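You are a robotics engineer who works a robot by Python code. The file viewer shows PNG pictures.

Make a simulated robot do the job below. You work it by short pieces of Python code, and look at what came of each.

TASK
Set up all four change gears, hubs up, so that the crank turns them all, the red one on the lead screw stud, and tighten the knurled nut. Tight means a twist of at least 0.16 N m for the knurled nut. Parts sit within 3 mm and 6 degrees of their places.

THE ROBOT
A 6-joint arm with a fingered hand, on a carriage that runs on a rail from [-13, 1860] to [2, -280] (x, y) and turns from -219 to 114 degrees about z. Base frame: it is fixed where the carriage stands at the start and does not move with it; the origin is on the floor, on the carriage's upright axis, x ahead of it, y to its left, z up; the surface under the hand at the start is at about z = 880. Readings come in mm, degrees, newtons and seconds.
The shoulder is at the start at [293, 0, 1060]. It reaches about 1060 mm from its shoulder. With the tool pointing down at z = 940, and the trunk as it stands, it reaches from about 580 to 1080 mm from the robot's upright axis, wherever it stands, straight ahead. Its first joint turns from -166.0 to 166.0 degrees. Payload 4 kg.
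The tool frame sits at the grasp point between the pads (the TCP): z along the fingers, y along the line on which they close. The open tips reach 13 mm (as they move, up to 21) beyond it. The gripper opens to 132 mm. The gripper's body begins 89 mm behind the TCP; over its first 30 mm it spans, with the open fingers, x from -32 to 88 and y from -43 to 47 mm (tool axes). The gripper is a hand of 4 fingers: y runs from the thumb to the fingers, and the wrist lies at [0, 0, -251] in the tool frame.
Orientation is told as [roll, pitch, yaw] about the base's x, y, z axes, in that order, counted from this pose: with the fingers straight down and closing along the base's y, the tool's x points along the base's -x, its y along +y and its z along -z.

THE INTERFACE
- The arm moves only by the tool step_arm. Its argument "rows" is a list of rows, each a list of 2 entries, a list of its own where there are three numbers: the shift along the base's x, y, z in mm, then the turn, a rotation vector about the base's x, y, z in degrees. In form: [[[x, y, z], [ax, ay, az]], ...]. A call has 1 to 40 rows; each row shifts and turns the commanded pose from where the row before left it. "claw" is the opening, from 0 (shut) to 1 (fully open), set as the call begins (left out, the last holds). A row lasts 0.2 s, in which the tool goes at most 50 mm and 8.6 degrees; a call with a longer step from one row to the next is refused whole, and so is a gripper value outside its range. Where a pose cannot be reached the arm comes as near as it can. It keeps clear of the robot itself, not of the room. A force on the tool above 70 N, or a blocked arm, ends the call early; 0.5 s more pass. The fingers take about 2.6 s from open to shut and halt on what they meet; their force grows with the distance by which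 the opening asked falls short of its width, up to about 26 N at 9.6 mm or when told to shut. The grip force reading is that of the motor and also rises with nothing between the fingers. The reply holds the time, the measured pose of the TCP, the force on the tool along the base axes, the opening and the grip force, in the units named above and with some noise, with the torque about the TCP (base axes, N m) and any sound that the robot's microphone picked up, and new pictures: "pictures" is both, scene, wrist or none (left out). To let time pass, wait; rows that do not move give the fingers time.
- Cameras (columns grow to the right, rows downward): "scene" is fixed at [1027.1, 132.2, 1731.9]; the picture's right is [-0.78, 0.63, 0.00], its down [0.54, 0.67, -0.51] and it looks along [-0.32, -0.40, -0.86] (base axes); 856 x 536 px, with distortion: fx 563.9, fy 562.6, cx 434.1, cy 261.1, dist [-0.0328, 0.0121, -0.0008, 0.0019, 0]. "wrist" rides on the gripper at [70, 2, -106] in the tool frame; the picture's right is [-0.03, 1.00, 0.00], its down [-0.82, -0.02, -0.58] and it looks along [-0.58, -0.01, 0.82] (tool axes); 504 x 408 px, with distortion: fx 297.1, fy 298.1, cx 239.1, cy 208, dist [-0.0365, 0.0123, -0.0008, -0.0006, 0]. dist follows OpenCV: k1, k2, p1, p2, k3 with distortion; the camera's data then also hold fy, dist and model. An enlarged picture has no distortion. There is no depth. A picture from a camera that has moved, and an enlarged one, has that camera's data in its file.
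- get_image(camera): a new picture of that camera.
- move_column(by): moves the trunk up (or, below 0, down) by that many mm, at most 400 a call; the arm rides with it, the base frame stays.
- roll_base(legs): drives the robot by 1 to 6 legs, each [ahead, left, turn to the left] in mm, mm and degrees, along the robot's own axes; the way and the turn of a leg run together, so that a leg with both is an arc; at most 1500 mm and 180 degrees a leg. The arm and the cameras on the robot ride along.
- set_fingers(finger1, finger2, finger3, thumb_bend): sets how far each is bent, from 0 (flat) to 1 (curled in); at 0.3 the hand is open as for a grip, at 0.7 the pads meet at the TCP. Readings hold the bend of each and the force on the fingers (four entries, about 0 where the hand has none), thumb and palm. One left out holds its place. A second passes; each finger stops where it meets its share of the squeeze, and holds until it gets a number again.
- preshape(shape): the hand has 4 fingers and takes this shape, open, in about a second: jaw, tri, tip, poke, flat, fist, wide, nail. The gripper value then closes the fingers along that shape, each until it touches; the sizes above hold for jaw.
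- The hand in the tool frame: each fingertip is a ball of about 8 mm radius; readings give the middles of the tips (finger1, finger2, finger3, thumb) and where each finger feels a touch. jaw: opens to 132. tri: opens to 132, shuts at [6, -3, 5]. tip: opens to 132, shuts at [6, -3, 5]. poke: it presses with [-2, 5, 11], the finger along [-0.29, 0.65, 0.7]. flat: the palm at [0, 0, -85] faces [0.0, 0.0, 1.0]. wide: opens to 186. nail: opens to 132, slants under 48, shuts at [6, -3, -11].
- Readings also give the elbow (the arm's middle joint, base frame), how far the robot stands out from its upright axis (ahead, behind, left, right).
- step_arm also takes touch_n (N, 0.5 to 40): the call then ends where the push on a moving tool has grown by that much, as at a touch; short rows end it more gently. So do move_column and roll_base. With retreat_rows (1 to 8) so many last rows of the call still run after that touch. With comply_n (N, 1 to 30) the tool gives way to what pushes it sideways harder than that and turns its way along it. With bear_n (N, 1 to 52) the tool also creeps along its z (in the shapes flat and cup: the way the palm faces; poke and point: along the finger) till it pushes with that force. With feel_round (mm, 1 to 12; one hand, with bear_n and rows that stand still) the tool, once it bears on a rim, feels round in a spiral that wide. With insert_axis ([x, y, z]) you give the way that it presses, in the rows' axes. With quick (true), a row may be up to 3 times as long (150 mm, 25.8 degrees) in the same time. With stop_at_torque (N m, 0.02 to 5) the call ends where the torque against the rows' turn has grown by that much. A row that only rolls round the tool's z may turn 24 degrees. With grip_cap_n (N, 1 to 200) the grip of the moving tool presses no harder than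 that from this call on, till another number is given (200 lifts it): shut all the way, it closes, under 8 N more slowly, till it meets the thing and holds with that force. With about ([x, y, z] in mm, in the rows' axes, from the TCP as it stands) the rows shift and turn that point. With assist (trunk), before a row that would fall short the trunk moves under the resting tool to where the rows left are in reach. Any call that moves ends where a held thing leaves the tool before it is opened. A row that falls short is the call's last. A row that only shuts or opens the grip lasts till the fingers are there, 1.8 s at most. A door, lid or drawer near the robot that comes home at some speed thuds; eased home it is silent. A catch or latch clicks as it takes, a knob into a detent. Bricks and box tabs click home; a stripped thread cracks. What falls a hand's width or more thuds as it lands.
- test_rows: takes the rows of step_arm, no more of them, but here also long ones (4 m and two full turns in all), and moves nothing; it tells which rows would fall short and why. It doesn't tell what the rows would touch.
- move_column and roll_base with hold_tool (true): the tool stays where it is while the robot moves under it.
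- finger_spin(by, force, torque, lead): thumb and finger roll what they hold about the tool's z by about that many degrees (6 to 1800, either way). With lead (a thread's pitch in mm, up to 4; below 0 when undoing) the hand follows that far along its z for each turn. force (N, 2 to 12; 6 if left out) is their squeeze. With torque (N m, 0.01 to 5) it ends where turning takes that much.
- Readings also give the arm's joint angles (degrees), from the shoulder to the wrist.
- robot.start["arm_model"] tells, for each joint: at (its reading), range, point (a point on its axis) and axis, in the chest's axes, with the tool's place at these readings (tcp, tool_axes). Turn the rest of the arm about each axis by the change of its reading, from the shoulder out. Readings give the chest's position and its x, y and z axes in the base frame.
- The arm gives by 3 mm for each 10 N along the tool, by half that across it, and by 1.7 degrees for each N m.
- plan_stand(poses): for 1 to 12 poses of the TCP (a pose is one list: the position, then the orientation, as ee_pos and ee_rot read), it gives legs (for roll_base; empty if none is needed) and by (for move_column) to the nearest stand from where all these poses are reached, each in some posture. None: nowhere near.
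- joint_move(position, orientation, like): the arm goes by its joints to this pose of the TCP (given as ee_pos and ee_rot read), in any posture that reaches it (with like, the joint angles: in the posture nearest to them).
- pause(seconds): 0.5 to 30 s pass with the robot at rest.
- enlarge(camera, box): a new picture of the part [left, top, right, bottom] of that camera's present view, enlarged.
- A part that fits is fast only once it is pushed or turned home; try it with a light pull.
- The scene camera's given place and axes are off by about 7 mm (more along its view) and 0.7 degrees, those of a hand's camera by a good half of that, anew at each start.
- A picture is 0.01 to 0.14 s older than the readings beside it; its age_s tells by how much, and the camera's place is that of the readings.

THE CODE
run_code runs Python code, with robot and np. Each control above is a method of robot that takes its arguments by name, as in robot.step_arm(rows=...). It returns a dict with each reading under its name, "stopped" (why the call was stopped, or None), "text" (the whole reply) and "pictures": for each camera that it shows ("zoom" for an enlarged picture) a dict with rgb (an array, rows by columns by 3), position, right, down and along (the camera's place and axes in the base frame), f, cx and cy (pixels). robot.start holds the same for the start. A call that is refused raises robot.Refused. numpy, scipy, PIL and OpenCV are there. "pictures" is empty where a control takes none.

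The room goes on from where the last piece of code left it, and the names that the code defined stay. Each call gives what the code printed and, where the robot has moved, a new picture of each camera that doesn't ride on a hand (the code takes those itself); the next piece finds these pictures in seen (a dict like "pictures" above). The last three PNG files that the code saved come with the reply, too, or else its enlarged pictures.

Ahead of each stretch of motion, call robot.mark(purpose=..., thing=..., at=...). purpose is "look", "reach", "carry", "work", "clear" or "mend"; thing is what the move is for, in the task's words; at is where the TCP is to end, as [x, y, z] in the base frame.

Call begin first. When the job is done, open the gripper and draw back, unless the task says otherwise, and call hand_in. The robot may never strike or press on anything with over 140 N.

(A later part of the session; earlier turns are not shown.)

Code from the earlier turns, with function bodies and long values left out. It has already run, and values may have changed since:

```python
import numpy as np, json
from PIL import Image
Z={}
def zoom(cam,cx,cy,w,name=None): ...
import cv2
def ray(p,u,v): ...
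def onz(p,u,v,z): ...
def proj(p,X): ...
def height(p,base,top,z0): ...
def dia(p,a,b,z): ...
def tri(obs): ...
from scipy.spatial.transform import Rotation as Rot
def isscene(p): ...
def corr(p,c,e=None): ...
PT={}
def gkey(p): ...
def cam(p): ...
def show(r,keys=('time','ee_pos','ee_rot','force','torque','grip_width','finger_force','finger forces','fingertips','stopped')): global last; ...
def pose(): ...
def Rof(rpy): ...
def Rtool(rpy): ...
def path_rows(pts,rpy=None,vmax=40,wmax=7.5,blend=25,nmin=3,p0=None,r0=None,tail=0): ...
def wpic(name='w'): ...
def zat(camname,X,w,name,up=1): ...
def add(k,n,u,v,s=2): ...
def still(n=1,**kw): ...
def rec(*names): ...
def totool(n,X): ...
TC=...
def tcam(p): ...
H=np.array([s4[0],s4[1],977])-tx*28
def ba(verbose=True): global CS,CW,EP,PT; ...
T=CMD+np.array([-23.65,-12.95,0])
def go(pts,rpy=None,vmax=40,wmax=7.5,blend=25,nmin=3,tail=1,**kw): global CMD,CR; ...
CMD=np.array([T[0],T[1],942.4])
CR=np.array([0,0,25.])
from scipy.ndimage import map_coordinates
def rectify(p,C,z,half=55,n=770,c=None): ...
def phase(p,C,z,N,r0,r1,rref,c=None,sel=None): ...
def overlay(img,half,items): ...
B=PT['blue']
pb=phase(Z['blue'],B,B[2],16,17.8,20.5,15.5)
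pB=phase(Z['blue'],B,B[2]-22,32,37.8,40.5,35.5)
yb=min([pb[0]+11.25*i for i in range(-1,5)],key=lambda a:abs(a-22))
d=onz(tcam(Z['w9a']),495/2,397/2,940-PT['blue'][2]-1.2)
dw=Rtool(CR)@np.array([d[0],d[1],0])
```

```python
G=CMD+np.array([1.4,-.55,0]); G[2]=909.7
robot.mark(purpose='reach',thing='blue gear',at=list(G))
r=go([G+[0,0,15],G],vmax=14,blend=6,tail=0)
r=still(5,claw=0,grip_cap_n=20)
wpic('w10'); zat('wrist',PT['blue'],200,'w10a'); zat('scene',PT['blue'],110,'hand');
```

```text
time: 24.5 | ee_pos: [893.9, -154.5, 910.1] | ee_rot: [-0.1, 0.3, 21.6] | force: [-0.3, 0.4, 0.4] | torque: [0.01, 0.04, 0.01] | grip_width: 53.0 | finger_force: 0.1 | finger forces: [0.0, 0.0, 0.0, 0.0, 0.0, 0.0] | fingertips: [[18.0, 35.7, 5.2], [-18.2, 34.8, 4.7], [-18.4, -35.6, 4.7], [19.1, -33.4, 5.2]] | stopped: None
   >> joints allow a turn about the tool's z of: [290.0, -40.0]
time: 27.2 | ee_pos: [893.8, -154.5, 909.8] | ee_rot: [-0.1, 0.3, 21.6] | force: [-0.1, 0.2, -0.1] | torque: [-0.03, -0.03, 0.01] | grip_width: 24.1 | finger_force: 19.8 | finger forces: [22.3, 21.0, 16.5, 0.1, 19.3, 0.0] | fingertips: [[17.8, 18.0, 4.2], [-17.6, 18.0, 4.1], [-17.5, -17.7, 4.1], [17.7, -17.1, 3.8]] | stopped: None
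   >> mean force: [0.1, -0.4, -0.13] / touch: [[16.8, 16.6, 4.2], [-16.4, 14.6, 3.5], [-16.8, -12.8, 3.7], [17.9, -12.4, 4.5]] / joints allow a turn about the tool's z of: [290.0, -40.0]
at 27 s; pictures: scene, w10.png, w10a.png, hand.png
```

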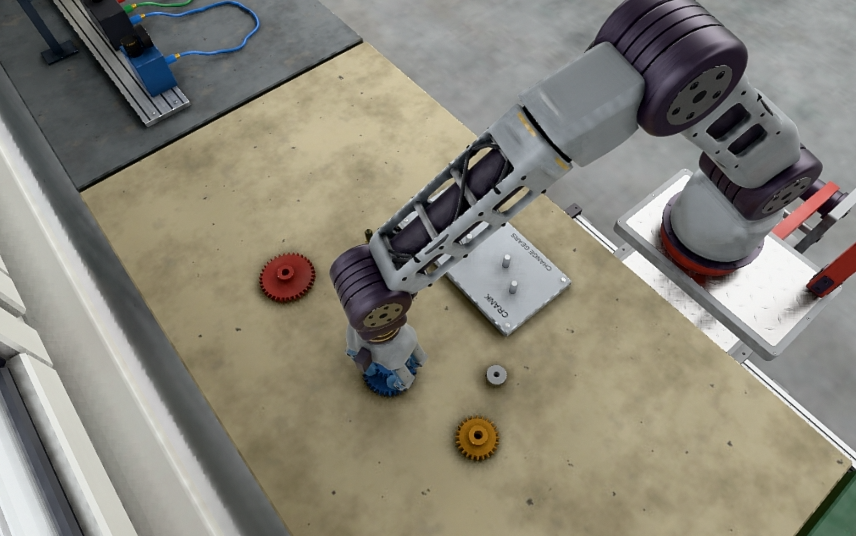

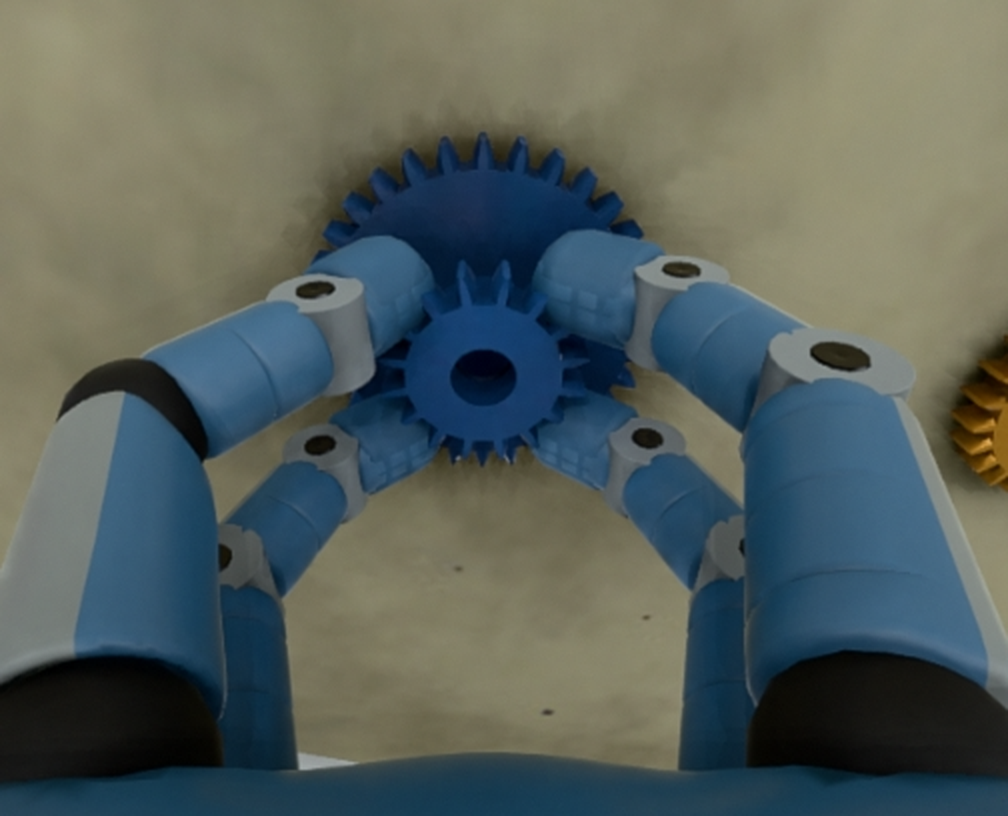

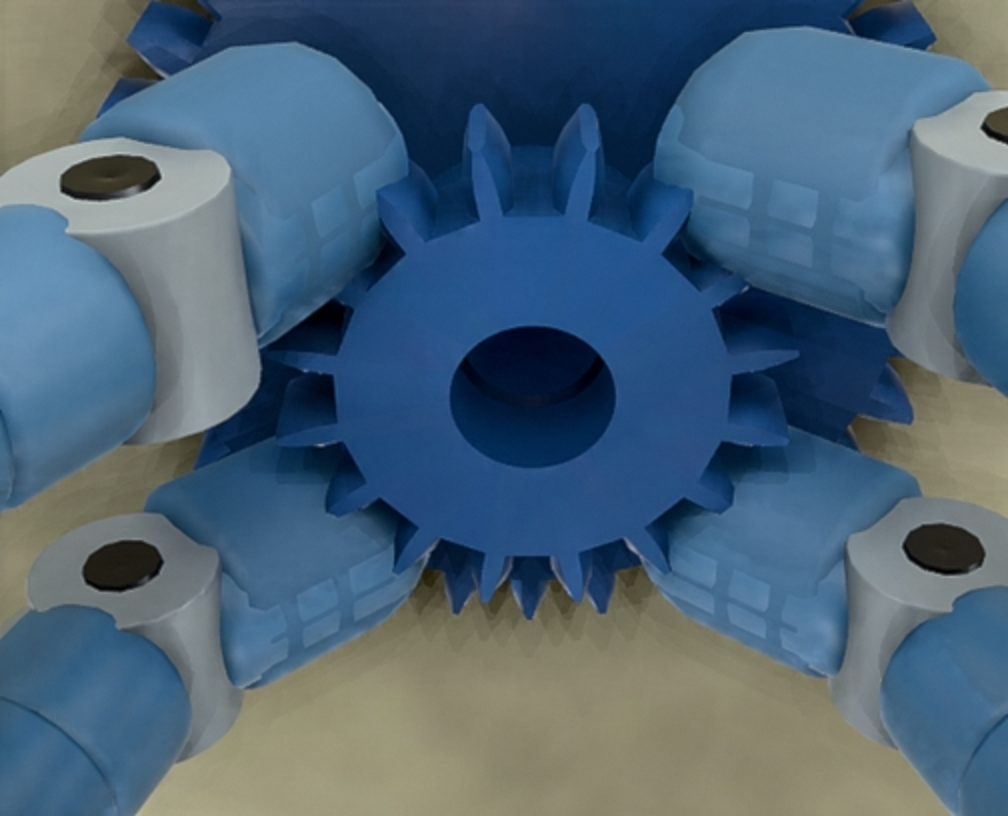

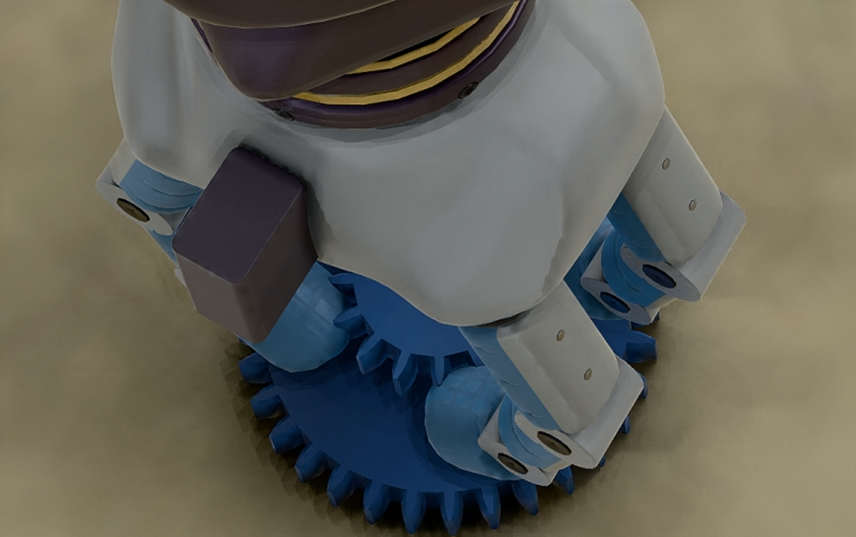

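```python
s3=PT['s3']; Gz=CMD[2]
robot.mark(purpose='carry',thing='blue gear',at=[s3[0],s3[1],926])
tx=Rtool(CR)[:,0]
H=np.array([s3[0]+1,s3[1]-.4,975])-tx*50
r=go([CMD+[-8,-3,60],H],vmax=36,blend=45,tail=2)
wpic('w11'); zat('wrist',s3,110,'w11a'); zat('wrist',CMD+[0,0,0],130,'w11b')
print(proj(cam(Z['w11a']),s3)*2)
```

```text
time: 30.3 | ee_pos: [704.9, -220.6, 975.3] | ee_rot: [-0.1, 0.3, 21.6] | force: [-0.2, 0.2, -4.9] | torque: [-0.03, -0.01, 0.03] | grip_width: 24.1 | finger_force: 20.0 | finger forces: [24.0, 20.3, 18.1, 0.0, 18.3, 0.0] | fingertips: [[17.6, 19.4, 3.9], [-17.6, 17.2, 4.5], [-17.5, -17.7, 4.1], [18.4, -17.0, 4.0]] | stopped: None
   >> mean force: [-0.19, 0.16, -4.53] / touch: [[16.6, 15.8, 4.6], [-16.2, 14.8, 3.9], [-16.8, -14.1, 3.7], [17.9, -12.8, 3.5]] / joints allow a turn about the tool's z of: [310.0, -30.0]
[[507.79 412.75]]
at 30 s; pictures: scene, w11.png, w11a.png, w11b.png
```

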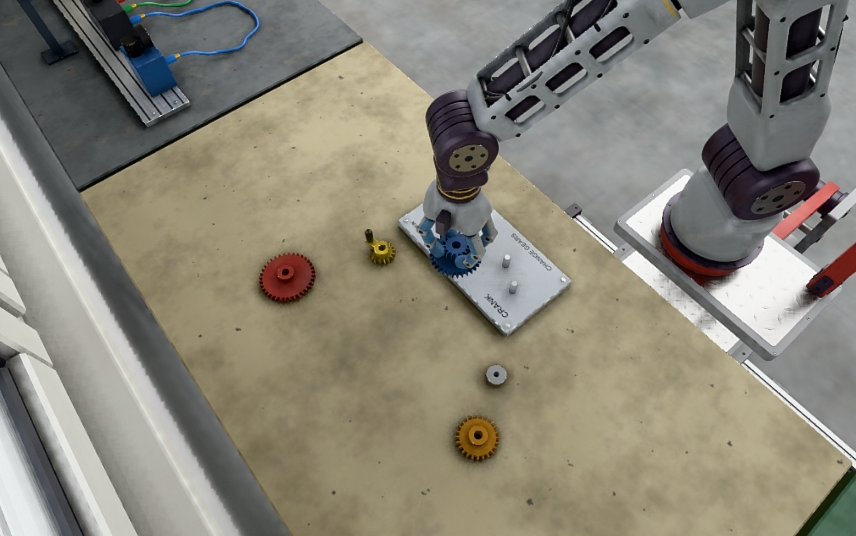

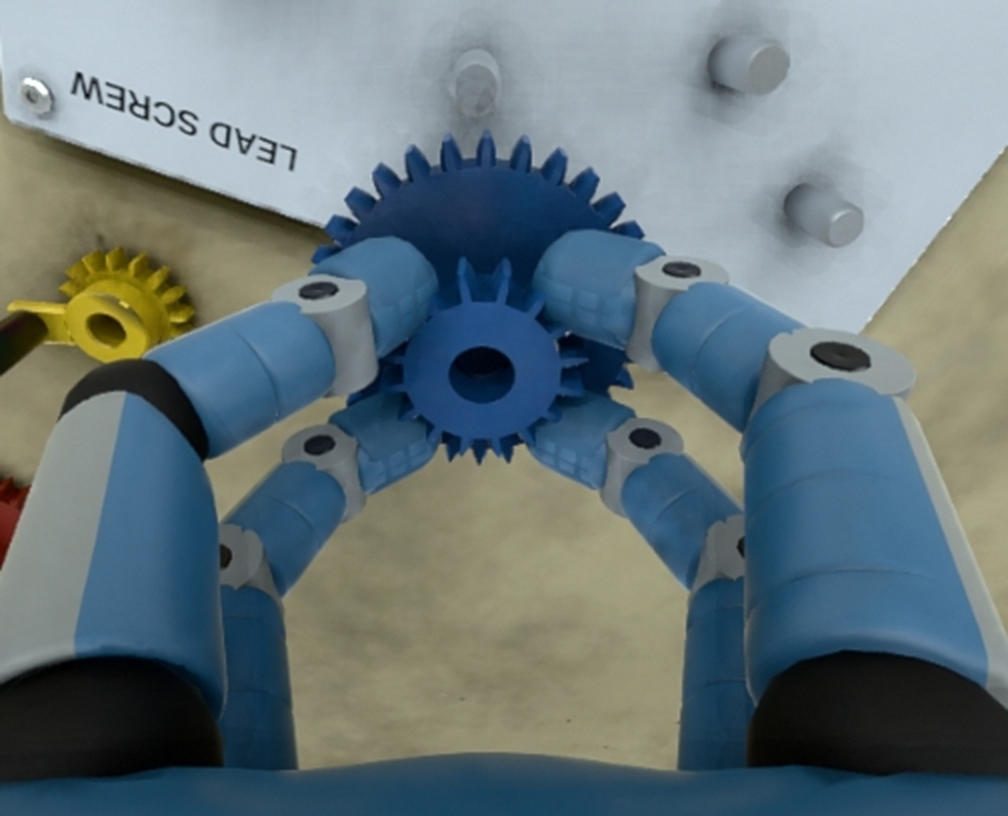

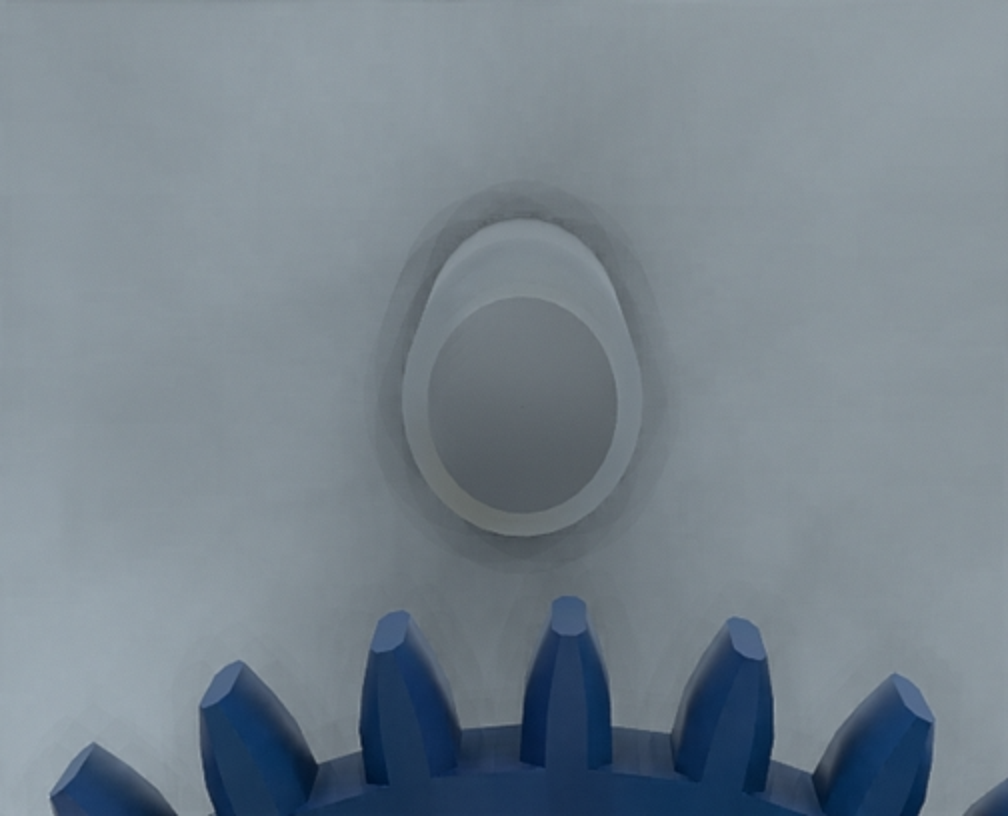

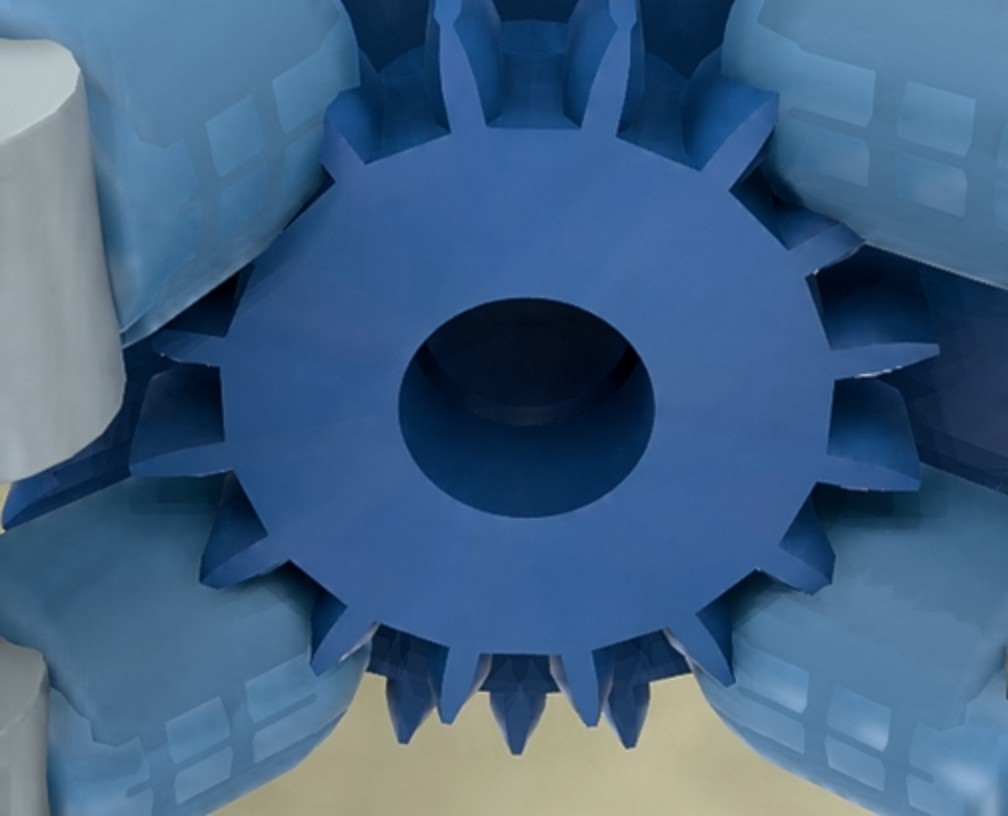

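```python
add('s3','w11a',523,404)
zat('wrist',(PT['s1']+PT['s2'])/2,150,'w11c'); zat('wrist',(PT['scB']+PT['yellow'])/2,200,'w11d'); zat('wrist',CMD+[0,0,-15],230,'w11e')
for n,ks in dict(w11c=['s1','s2'],w11d=['scB','yellow']).items():
    for k in ks: print(n,k,proj(cam(Z[n]),PT[k])*2)
```

```text
w11c s1 [[621.66 656.78]]
w11c s2 [[367.65 135.73]]
w11d scB [[88.85 92.49]]
w11d yellow [[278.68 673.54]]
at 30 s; pictures: w11c.png, w11d.png, w11e.png
```

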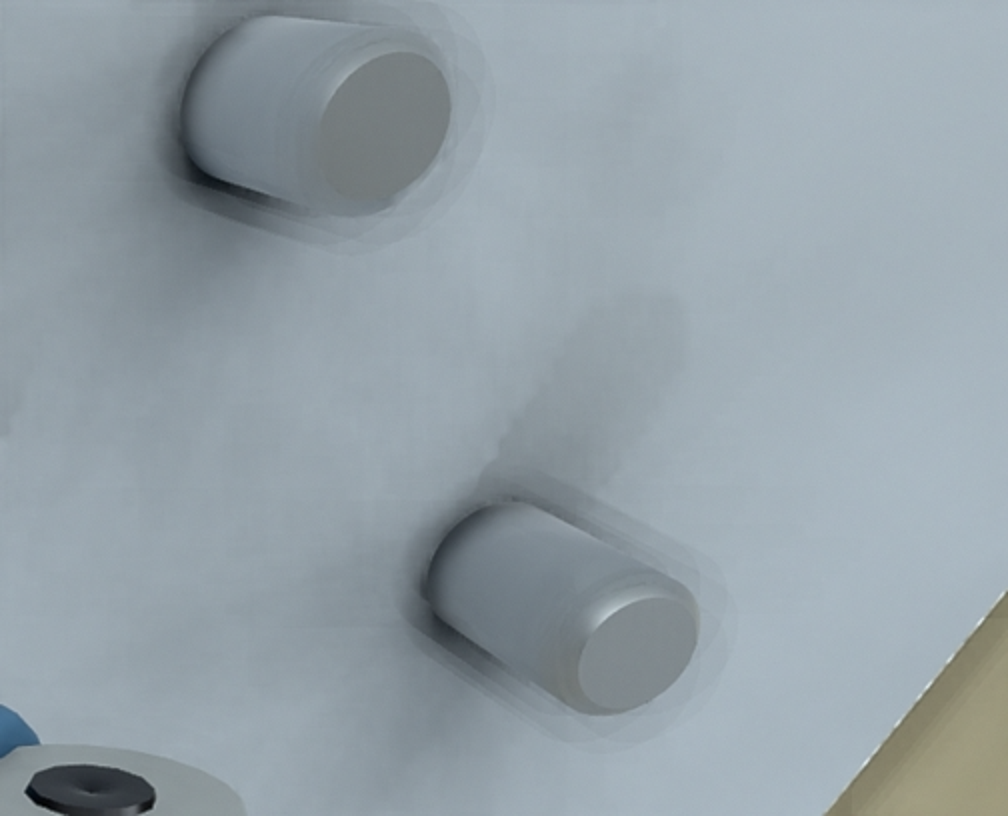

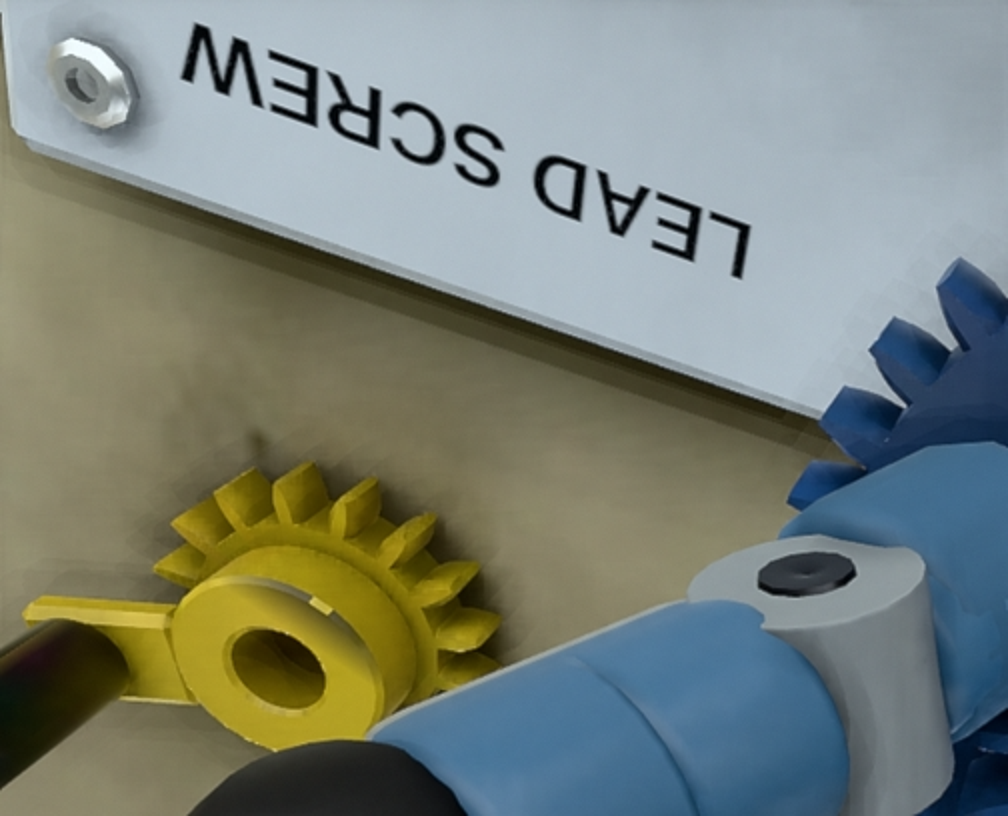

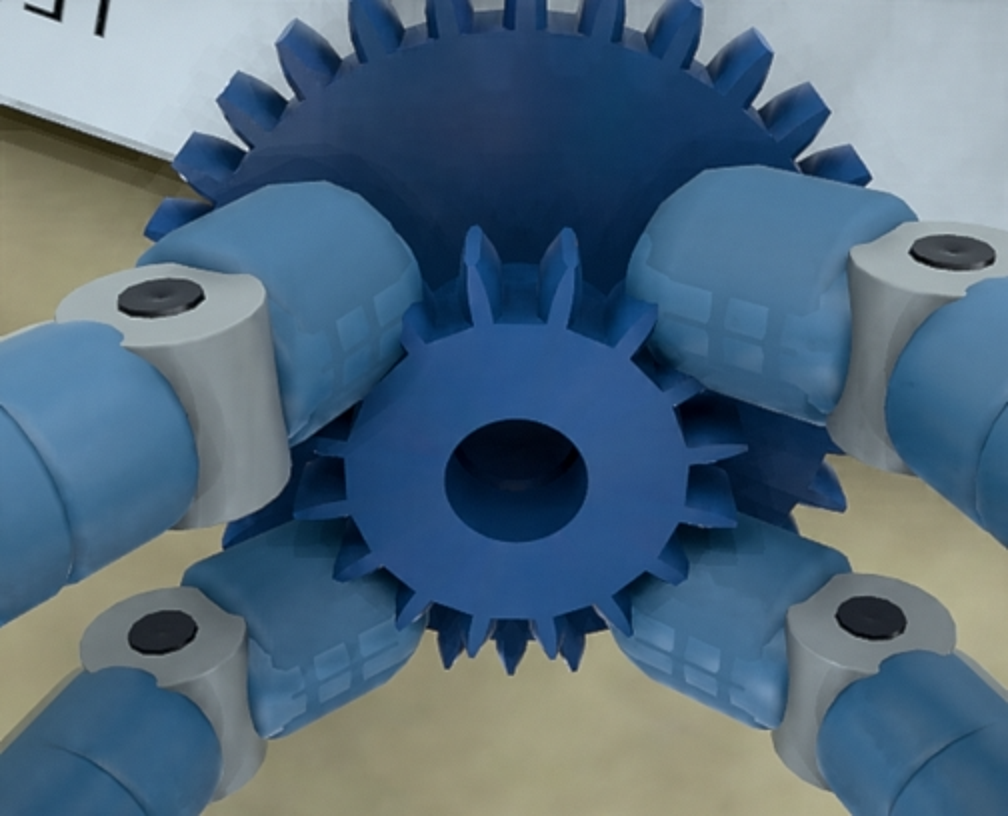

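```python
add('s1','w11c',638,654); add('s2','w11c',385.5,128); add('scB','w11d',82,85); add('yellow','w11d',279,668)
ba()
def circ(c,pts,z,s=2):
    X=np.array([onz(c,(u+.5)/s-.5,(v+.5)/s-.5,z)[:2] for u,v in pts])
    A=np.c_[2*X,np.ones(len(X))]; q=np.linalg.lstsq(A,(X**2).sum(1),rcond=None)[0]
    return np.r_[q[:2],z],np.sqrt(q[2]+q[:2]@q[:2])
# tool-frame pose of the gear on the table and now
for n,pts,root in [('w10a',[(450,398),(616,396),(533,326),(533,467)],[(335,405),(730,395),(533,216),(532,555)]),('w11b',[(398,408),(655,405),(527,297),(527,518)],[(221,410),(832,402),(533,128),(520,654)])]:
    for z in (-2,-1,0,1): print(n,z,circ(tcam(Z[n]),pts,z),circ(tcam(Z[n]),root,z))
c=cam(Z['w11b']); print('cam z',c['position'])
```

```text
cost 22.0 CS [-0.45 -0.27 10.1  -0.05 -0.31  0.12] CW [-0.52  2.01 -0.62  0.13  0.09  0.12]
s1 [ 653.99 -129.87  922.39]; s2 [ 629.2  -173.32  922.4 ]; s3 [ 656.42 -238.1   934.93]; s4 [ 631.88 -298.37  951.09]; scA [ 576.28 -354.86  897.66]; scB [ 704.58 -354.2   897.68]; scC [702.99 -90.18 897.64]; scD [574.96 -91.13 897.63]; spacer [ 774.29 -191.46  900.5 ]; nut [770.75 -40.51 892.76]; blue [ 892.11 -154.36  910.73]; orange [854.76  11.48 900.67]; k1 [ 753.66 -180.3   878.99]; yellow [ 772.54 -331.73  900.61]; red [ 927.7  -396.32  900.65]; handle [ 779.68 -356.89  929.  ]; spacer2 [ 845.88 -227.74  900.44]
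[50.03, 70.26, 65.07]
w10a -2 (array([ 0.2 ,  0.41, -2.  ]), np.float64(6.975224624629209)) (array([ 0.23,  0.33, -2.  ]), np.float64(16.652018136448817))
w10a -1 (array([-0.41,  0.4 , -1.  ]), np.float64(7.040387490672515)) (array([-0.38,  0.33, -1.  ]), np.float64(16.807582048088978))
w10a 0 (array([-1.02,  0.4 ,  0.  ]), np.float64(7.10555035671582)) (array([-0.99,  0.33,  0.  ]), np.float64(16.963145959729143))
w10a 1 (array([-1.64,  0.4 ,  1.  ]), np.float64(7.1707132227591295)) (array([-1.61,  0.33,  1.  ]), np.float64(17.118709871369305))
w11b -2 (array([ 0.78,  0.05, -2.  ]), np.float64(7.00713936943054)) (array([ 0.78,  0.04, -2.  ]), np.float64(16.62248359694139))
w11b -1 (array([ 0.18,  0.05, -1.  ]), np.float64(7.07260038447294)) (array([ 0.17,  0.04, -1.  ]), np.float64(16.777771595568698))
w11b 0 (array([-0.43,  0.04,  0.  ]), np.float64(7.138061399515344)) (array([-0.44,  0.03,  0.  ]), np.float64(16.933059594196))
w11b 1 (array([-1.04,  0.04,  1.  ]), np.float64(7.203522414557744)) (array([-1.05,  0.03,  1.  ]), np.float64(17.088347592823304))
cam z [ 642.17 -243.19 1084.62]
at 30 s; pictures: none, as the robot has not moved
```

```python
c=cam(Z['w11b'])
top,R=circ(c,[(221,410),(832,402),(533,128),(520,654)],976.1); print(top,R,top-CMD)
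ce=cam(Z['w11e'])
# disc: root points on the near side and far tooth tips, to check tilt
print(circ(ce,[(527,32),(345,68),(700,66),(245,143),(800,160),(510,634)],976.1-22))
print(circ(cam(Z['w11a']),[(428,404),(618,404),(523,296),(523,513)],PT['s3'][2]))
T=CMD+np.r_[(PT['s3']-top)[:2],0]; print(T, T-PT['s3'])
```

```text
[ 702.92 -219.8   976.1 ] 16.75225575185852 [-1.32  0.17  1.1 ]
(array([ 701.88, -219.93,  954.1 ]), np.float64(36.843149352483714))
(array([ 656.52, -238.06,  934.93]), np.float64(4.704469273527442))
[ 657.73 -238.28  975.  ] [ 1.32 -0.17 40.07]
at 30 s; pictures: none, as the robot has not moved
```

```python
robot.mark(purpose='carry',thing='blue gear',at=[T[0],T[1],926])
r=go([[T[0],T[1],975],[T[0],T[1],969.5]],vmax=16,blend=4,tail=1)
r=go([[T[0],T[1],923]],vmax=4.5,touch_n=9,tail=0)
print(CMD)
wpic('w12'); zat('scene',CMD,130,'hand');
```

```text
time: 31.9 | ee_pos: [657.7, -238.0, 970.3] | ee_rot: [-0.1, 0.3, 21.6] | force: [-0.5, 0.6, -4.7] | torque: [0.0, -0.01, 0.0] | grip_width: 24.1 | finger_force: 20.2 | finger forces: [24.2, 20.4, 18.2, 0.0, 18.4, 0.0] | fingertips: [[17.6, 19.4, 3.9], [-17.6, 17.2, 4.5], [-17.5, -17.7, 4.1], [18.4, -15.6, 2.9]] | stopped: None
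   >> touch: [[17.1, 15.4, 3.8], [-16.3, 13.8, 4.4], [-16.5, -13.7, 4.2], [18.2, -12.7, 3.4]] / joints allow a turn about the tool's z of: [310.0, -20.0]
time: 34.7 | ee_pos: [659.3, -238.5, 926.1] | ee_rot: [-0.2, 0.2, 21.5] | force: [4.2, 2.2, 0.7] | torque: [-0.06, -0.04, -0.03] | grip_width: 23.4 | finger_force: 20.2 | finger forces: [18.3, 17.2, 18.6, 0.0, 20.6, 0.0] | fingertips: [[18.0, 17.5, 4.4], [-17.6, 17.2, 4.5], [-17.5, -17.7, 4.1], [18.9, -15.6, 4.6]] | stopped: None
   >> touch: [[18.0, 14.5, 3.8], [-17.4, 12.8, 4.3], [-16.2, -14.1, 4.6], [17.9, -14.2, 3.1]] / joints allow a turn about the tool's z of: [310.0, -20.0]
[ 657.73 -238.28  923.  ]
at 35 s; pictures: scene, w12.png, hand.png
```

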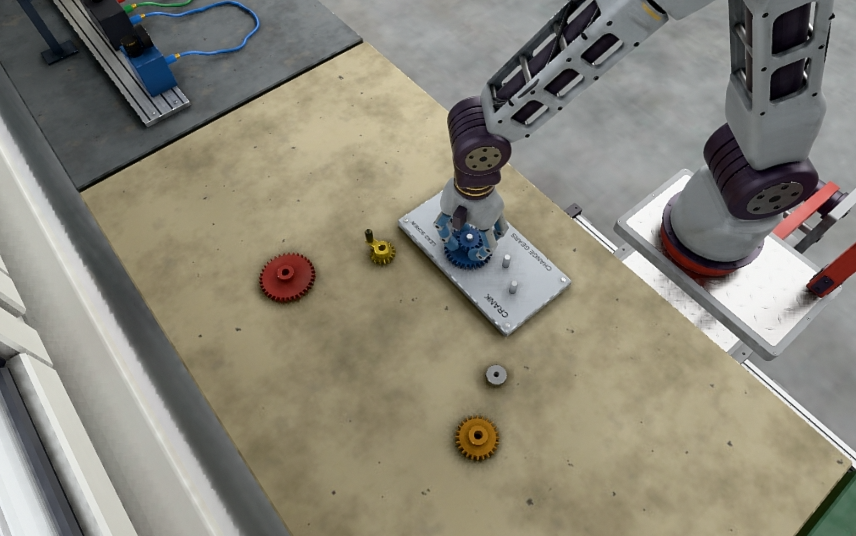

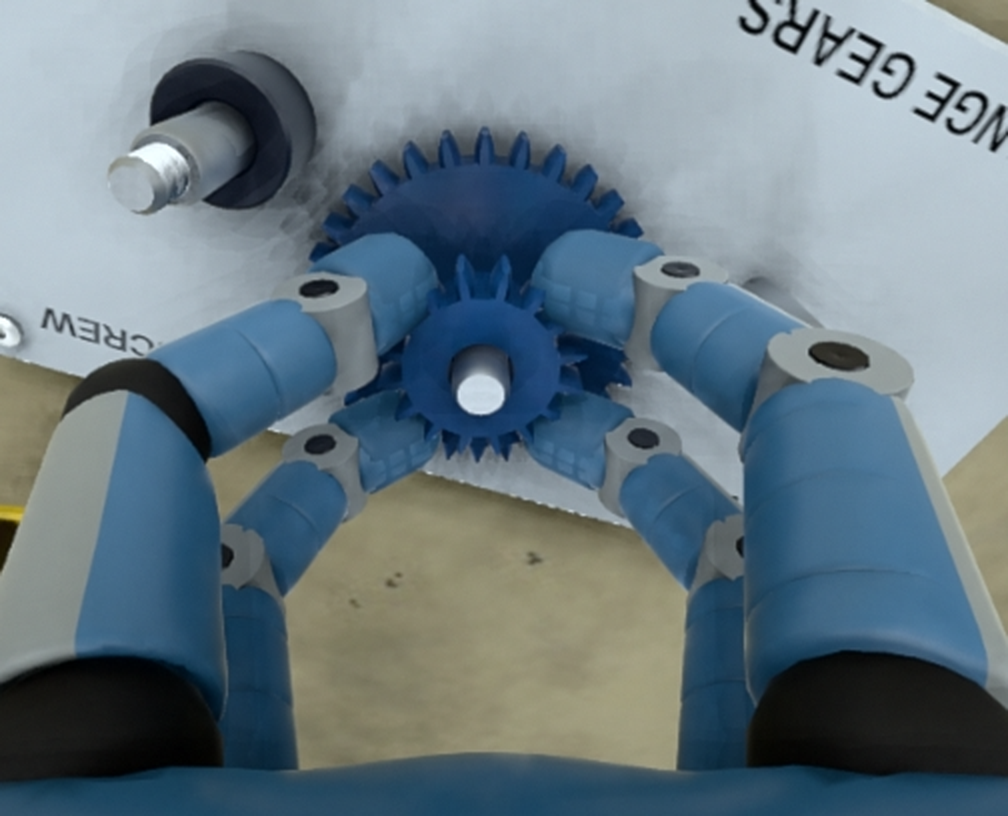

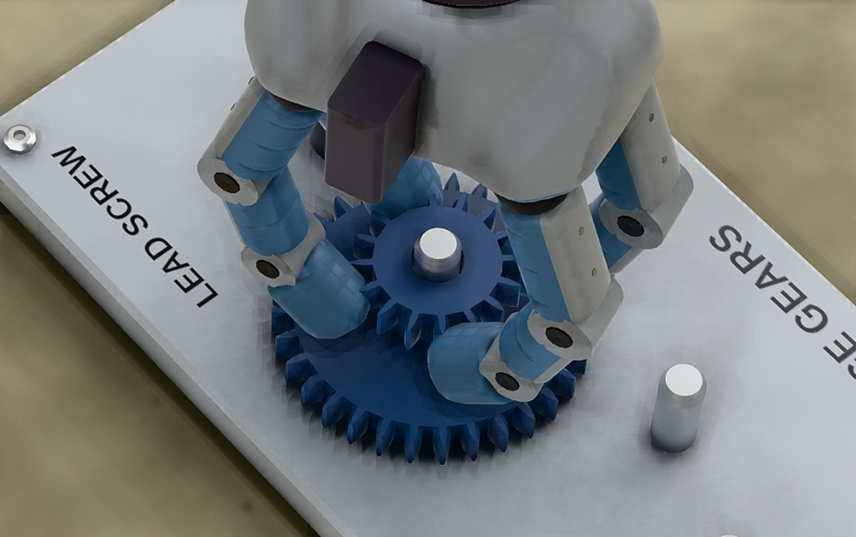

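```python
def onx(p,u,v,x):
    d=ray(p,u,v); o=np.array(p['position']); return o+d*(x-o[0])/d[0]
print('knuckles',onx(tcam(Z['w10']),681/2,270/2,27.5),onx(tcam(Z['w10']),840/2,356/2,28.5))
zat('wrist',PT['s4']-[0,0,15],130,'w12a'); print(proj(cam(Z['w12a']),PT['s4'])*2)
O=PT['orange']
robot.mark(purpose='clear',thing='blue gear',at=[CMD[0],CMD[1],960])
r=still(2,claw=0.31)
robot.mark(purpose='reach',thing='orange gear',at=[O[0],O[1],902])
r=go([[CMD[0]+1,CMD[1],985],[O[0]+1,O[1],970],[O[0]+1,O[1],928]],[0,0,23],vmax=45,blend=30,tail=2)
wpic('w13'); zat('wrist',O,170,'w13a'); print(proj(cam(Z['w13a']),O)*2)
zat('scene',(PT['s3']+PT['s4'])/2-[0,0,25],130,'sb');
```

```text
knuckles [ 27.5   34.34 -13.13] [ 28.5   45.29 -44.75]
[[338.8  504.98]]
time: 37.4 | ee_pos: [659.6, -238.4, 926.4] | ee_rot: [-0.2, 0.2, 21.5] | force: [0.4, -0.1, 0.5] | torque: [-0.02, -0.02, 0.0] | grip_width: 41.0 | finger_force: 0.0 | finger forces: [0.0, 0.0, 0.1, 0.0, 0.0, 0.1] | fingertips: [[17.1, 28.2, 5.9], [-17.9, 28.9, 4.5], [-18.5, -29.1, 4.6], [18.5, -27.6, 4.6]] | stopped: None
   >> mean force: [-0.34, 0.01, -0.19] / joints allow a turn about the tool's z of: [310.0, -20.0]
time: 40.2 | ee_pos: [856.2, 12.1, 926.8] | ee_rot: [-0.1, 0.3, 22.5] | force: [0.7, -0.1, 0.4] | torque: [-0.02, 0.0, 0.02] | grip_width: 41.0 | finger_force: 0.0 | finger forces: [0.0, 0.1, 0.1, 0.1, 0.1, 0.0] | fingertips: [[17.1, 28.2, 5.9], [-17.9, 28.9, 4.5], [-18.5, -29.1, 4.6], [18.5, -27.6, 4.6]] | stopped: None
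   >> mean force: [-0.07, -0.02, 0.36] / joints allow a turn about the tool's z of: [280.0, -60.0]
[[504.31 412.93]]
at 40 s; pictures: scene, w13.png, w13a.png, sb.png
```

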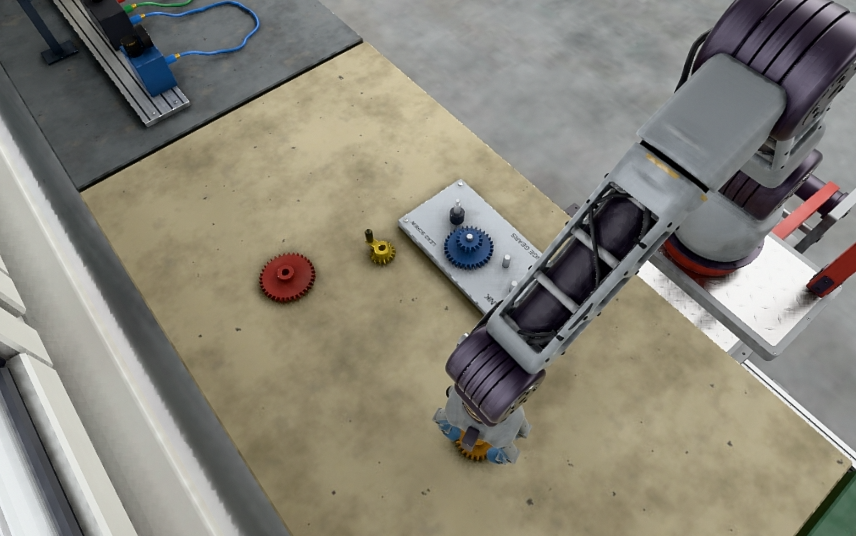

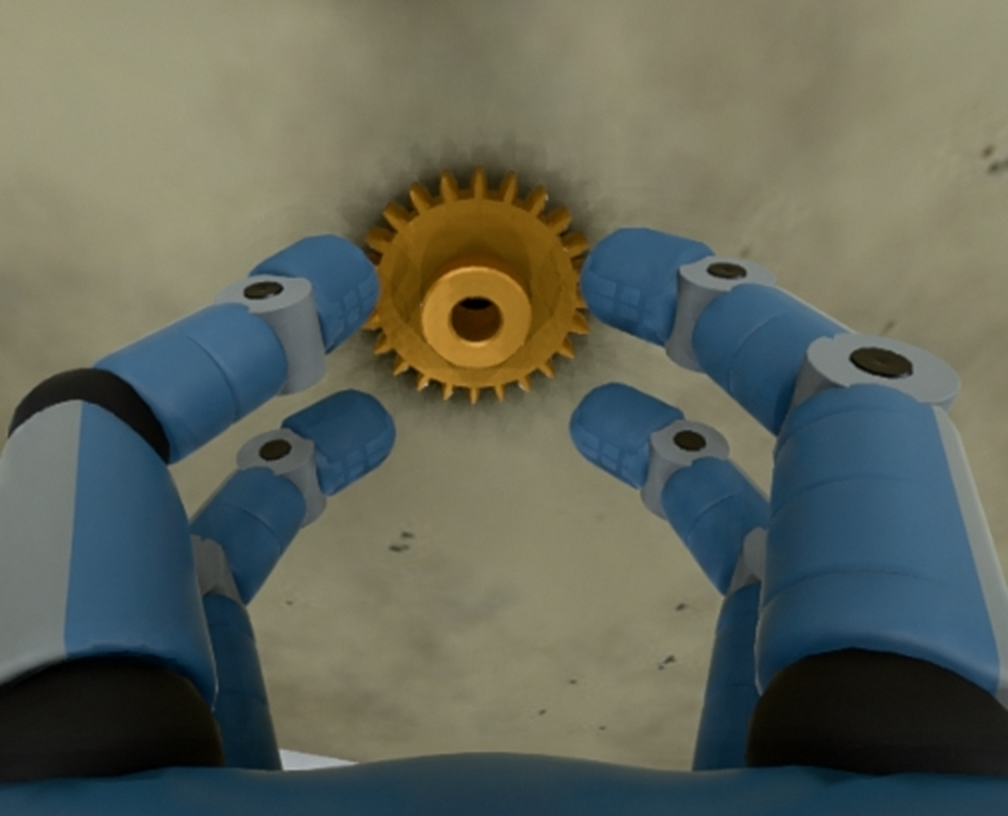

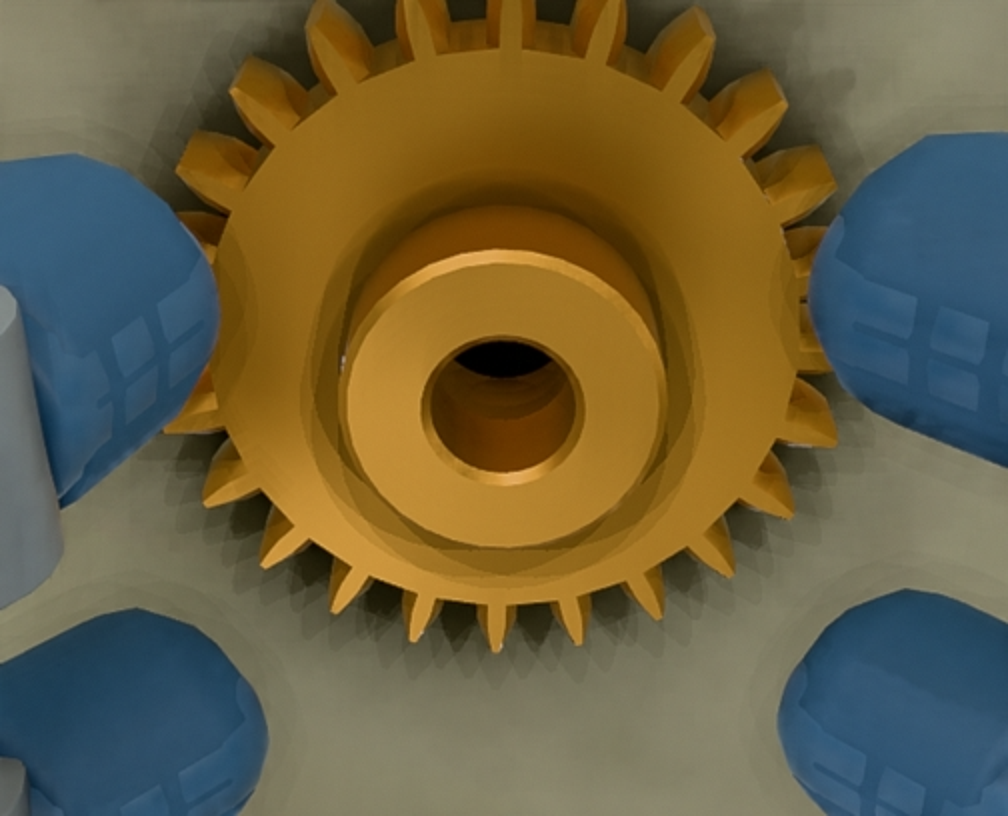

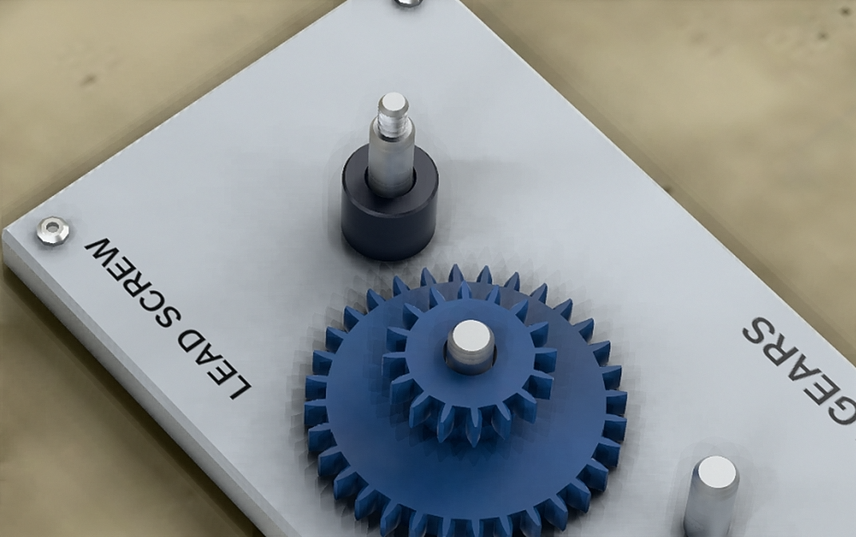

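```python
tc=tcam(Z['w13a'])
root=[(510,48),(497,604),(215,330),(799,330),(300,122),(714,128),(292,524),(707,528)]
for z in (35,36,37,38,39): print(z,circ(tc,root,z),circ(tc,[(421,411),(585,409),(503,335),(503,486)],z-12),circ(tc,[(340,398),(667,398),(503,250)],z-11.3))
print('given cam z',Z['w13a']['position'], cam(Z['w13a'])['position'])
zat('scene',PT['s3']-[0,0,20],100,'sb2')
s3=PT['s3']
print('spacer top',height(cam(Z['sb']),tuple(proj(cam(Z['sb']),[*PT['s4'][:2],890])[0]),(390,180),890))
print('blue top',height(cam(Z['sb']),tuple(proj(cam(Z['sb']),[*s3[:2],890])[0]),(470,353),890))
pb=phase(Z['sb2'],s3,927,16,17.8,20.5,15.5); pB=phase(Z['sb2'],s3,905,32,37.8,40.5,35.5); print(pb,pB)
po=phase(Z['orange'],O,O[2]-12,24,27.8,30.5,25.5); print(po)
Image.fromarray(np.hstack([overlay(rectify(Z['sb2'],s3,927),55,[((0,0),16,pb[0],22.5)]),overlay(rectify(Z['sb2'],s3,905),55,[((0,0),32,pB[0],42.5)])])).save('rect.png')
```

```text
35 (array([ 0.82, -1.08, 35.  ]), np.float64(26.230420935675244)) (array([ 0.93, -1.24, 23.  ]), np.float64(6.859400691303978)) (array([ 1.1 , -1.19, 23.7 ]), np.float64(13.614870584246063))
36 (array([ 0.36, -1.09, 36.  ]), np.float64(26.412522337620107)) (array([ 0.44, -1.25, 24.  ]), np.float64(6.911348949948503)) (array([ 0.61, -1.2 , 24.7 ]), np.float64(13.717436270959634))
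37 (array([-0.09, -1.1 , 37.  ]), np.float64(26.594623739564984)) (array([-0.05, -1.26, 25.  ]), np.float64(6.963297208593028)) (array([ 0.12, -1.21, 25.7 ]), np.float64(13.820001957673204))
38 (array([-0.54, -1.12, 38.  ]), np.float64(26.776725141509846)) (array([-0.55, -1.28, 26.  ]), np.float64(7.015245467237555)) (array([-0.37, -1.23, 26.7 ]), np.float64(13.922567644386788))
39 (array([-0.99, -1.13, 39.  ]), np.float64(26.958826543454723)) (array([-1.04, -1.29, 27.  ]), np.float64(7.067193725882082)) (array([-0.86, -1.24, 27.7 ]), np.float64(14.025133331100347))
given cam z [ 791.7  -12.1 1035.6] [ 793.09  -12.12 1037.25]
spacer top (array([ 631.9, -298.4,  890. ]), np.float64(26.3), np.float64(0.6))
blue top (array([ 656.5, -238.1,  890. ]), np.float64(36.8), np.float64(0.8))
(np.float64(7.8049049174402345), np.float64(0.921896158146687)) (np.float64(7.899607632952183), np.float64(0.9062021772409883))
(np.float64(4.65081290323827), np.float64(0.9235879208143751))
at 40 s; pictures: sb2.png, rect.png
```

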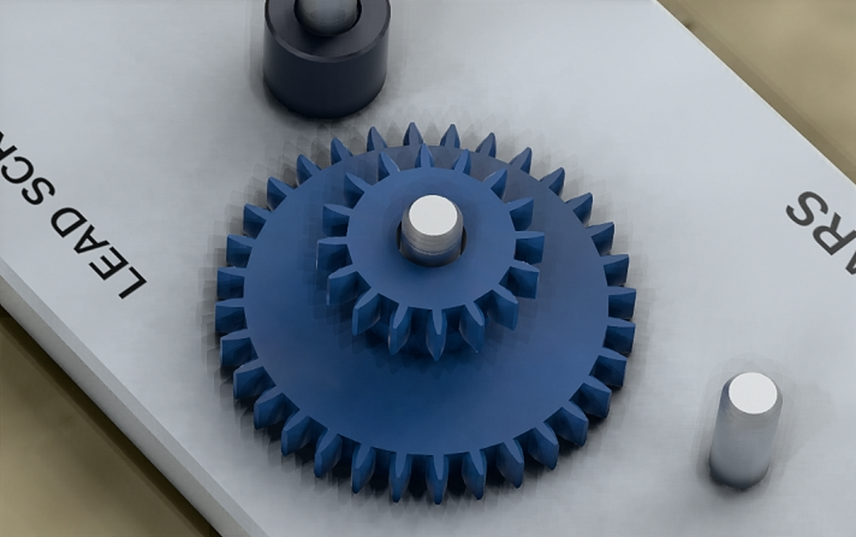

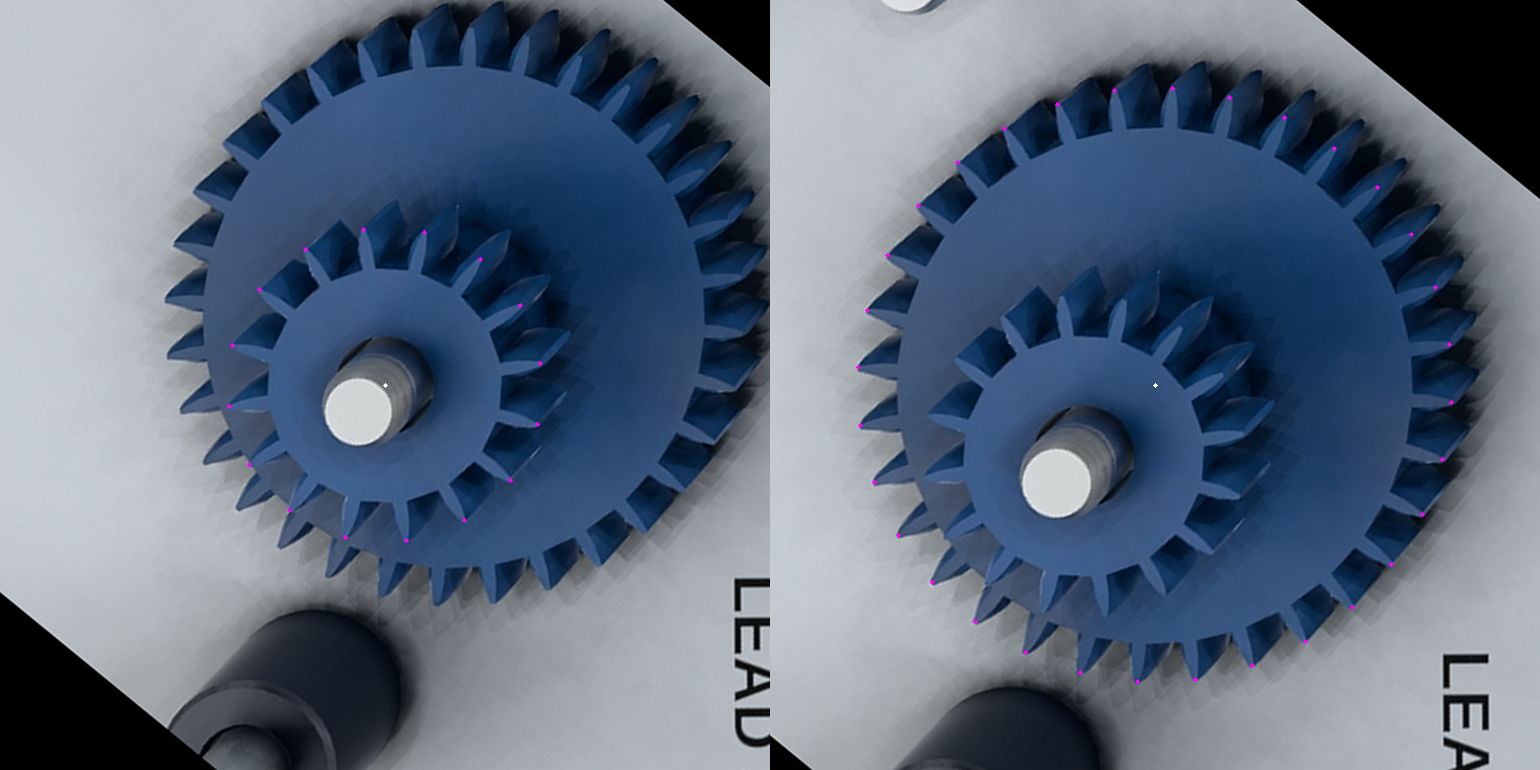

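```python
add('orange','w13a',503,410.5)
dw=Rtool(CR)@np.array([-.75,-1.2,0]); G=CMD+dw; G[2]=902.4
robot.mark(purpose='reach',thing='orange gear',at=list(G))
r=go([G+[0,0,14],G],vmax=12,blend=6,tail=0,claw=0.2)
r=still(3,claw=0,grip_cap_n=20)
wpic('w14'); zat('wrist',O-[0,0,8],220,'w14a'); zat('scene',O,110,'hand');
```

```text
time: 41.4 | ee_pos: [856.5, 11.2, 905.6] | ee_rot: [0.0, 0.3, 22.6] | force: [0.3, 0.6, 4.2] | torque: [0.01, -0.04, -0.03] | grip_width: 25.7 | finger_force: 0.0 | finger forces: [0.4, 0.6, 0.9, 0.1, 1.0, 0.0] | fingertips: [[18.0, 19.5, 5.2], [-17.7, 20.0, 4.1], [-18.0, -19.4, 3.8], [19.1, -19.3, 5.0]] | stopped: None
   >> touch: [[16.3, 19.4, 13.4], [-19.4, 17.4, 14.0], [-16.9, -18.0, 13.4], [14.9, -20.3, 14.0]] / joints allow a turn about the tool's z of: [280.0, -60.0]
time: 42.6 | ee_pos: [856.4, 10.2, 905.1] | ee_rot: [-0.1, 0.5, 22.6] | force: [0.4, -2.5, 6.0] | torque: [-0.11, 0.06, 0.03] | grip_width: 0.2 | finger_force: 2.8 | finger forces: [2.6, 0.6, 0.0, 0.0, 7.8, 0.0] | fingertips: [[18.6, 8.8, 5.7], [-18.3, 8.5, 6.0], [-18.7, -17.4, 4.9], [19.1, -7.7, 5.9]] | stopped: None
   >> mean force: [-0.24, -0.58, 4.87] / touch: [[14.0, 7.0, 9.8], [-12.1, 5.8, 6.1], -, [14.9, -8.7, 13.3]] / joints allow a turn about the tool's z of: [280.0, -60.0]
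at 43 s; pictures: scene, w14.png, w14a.png, hand.png
```

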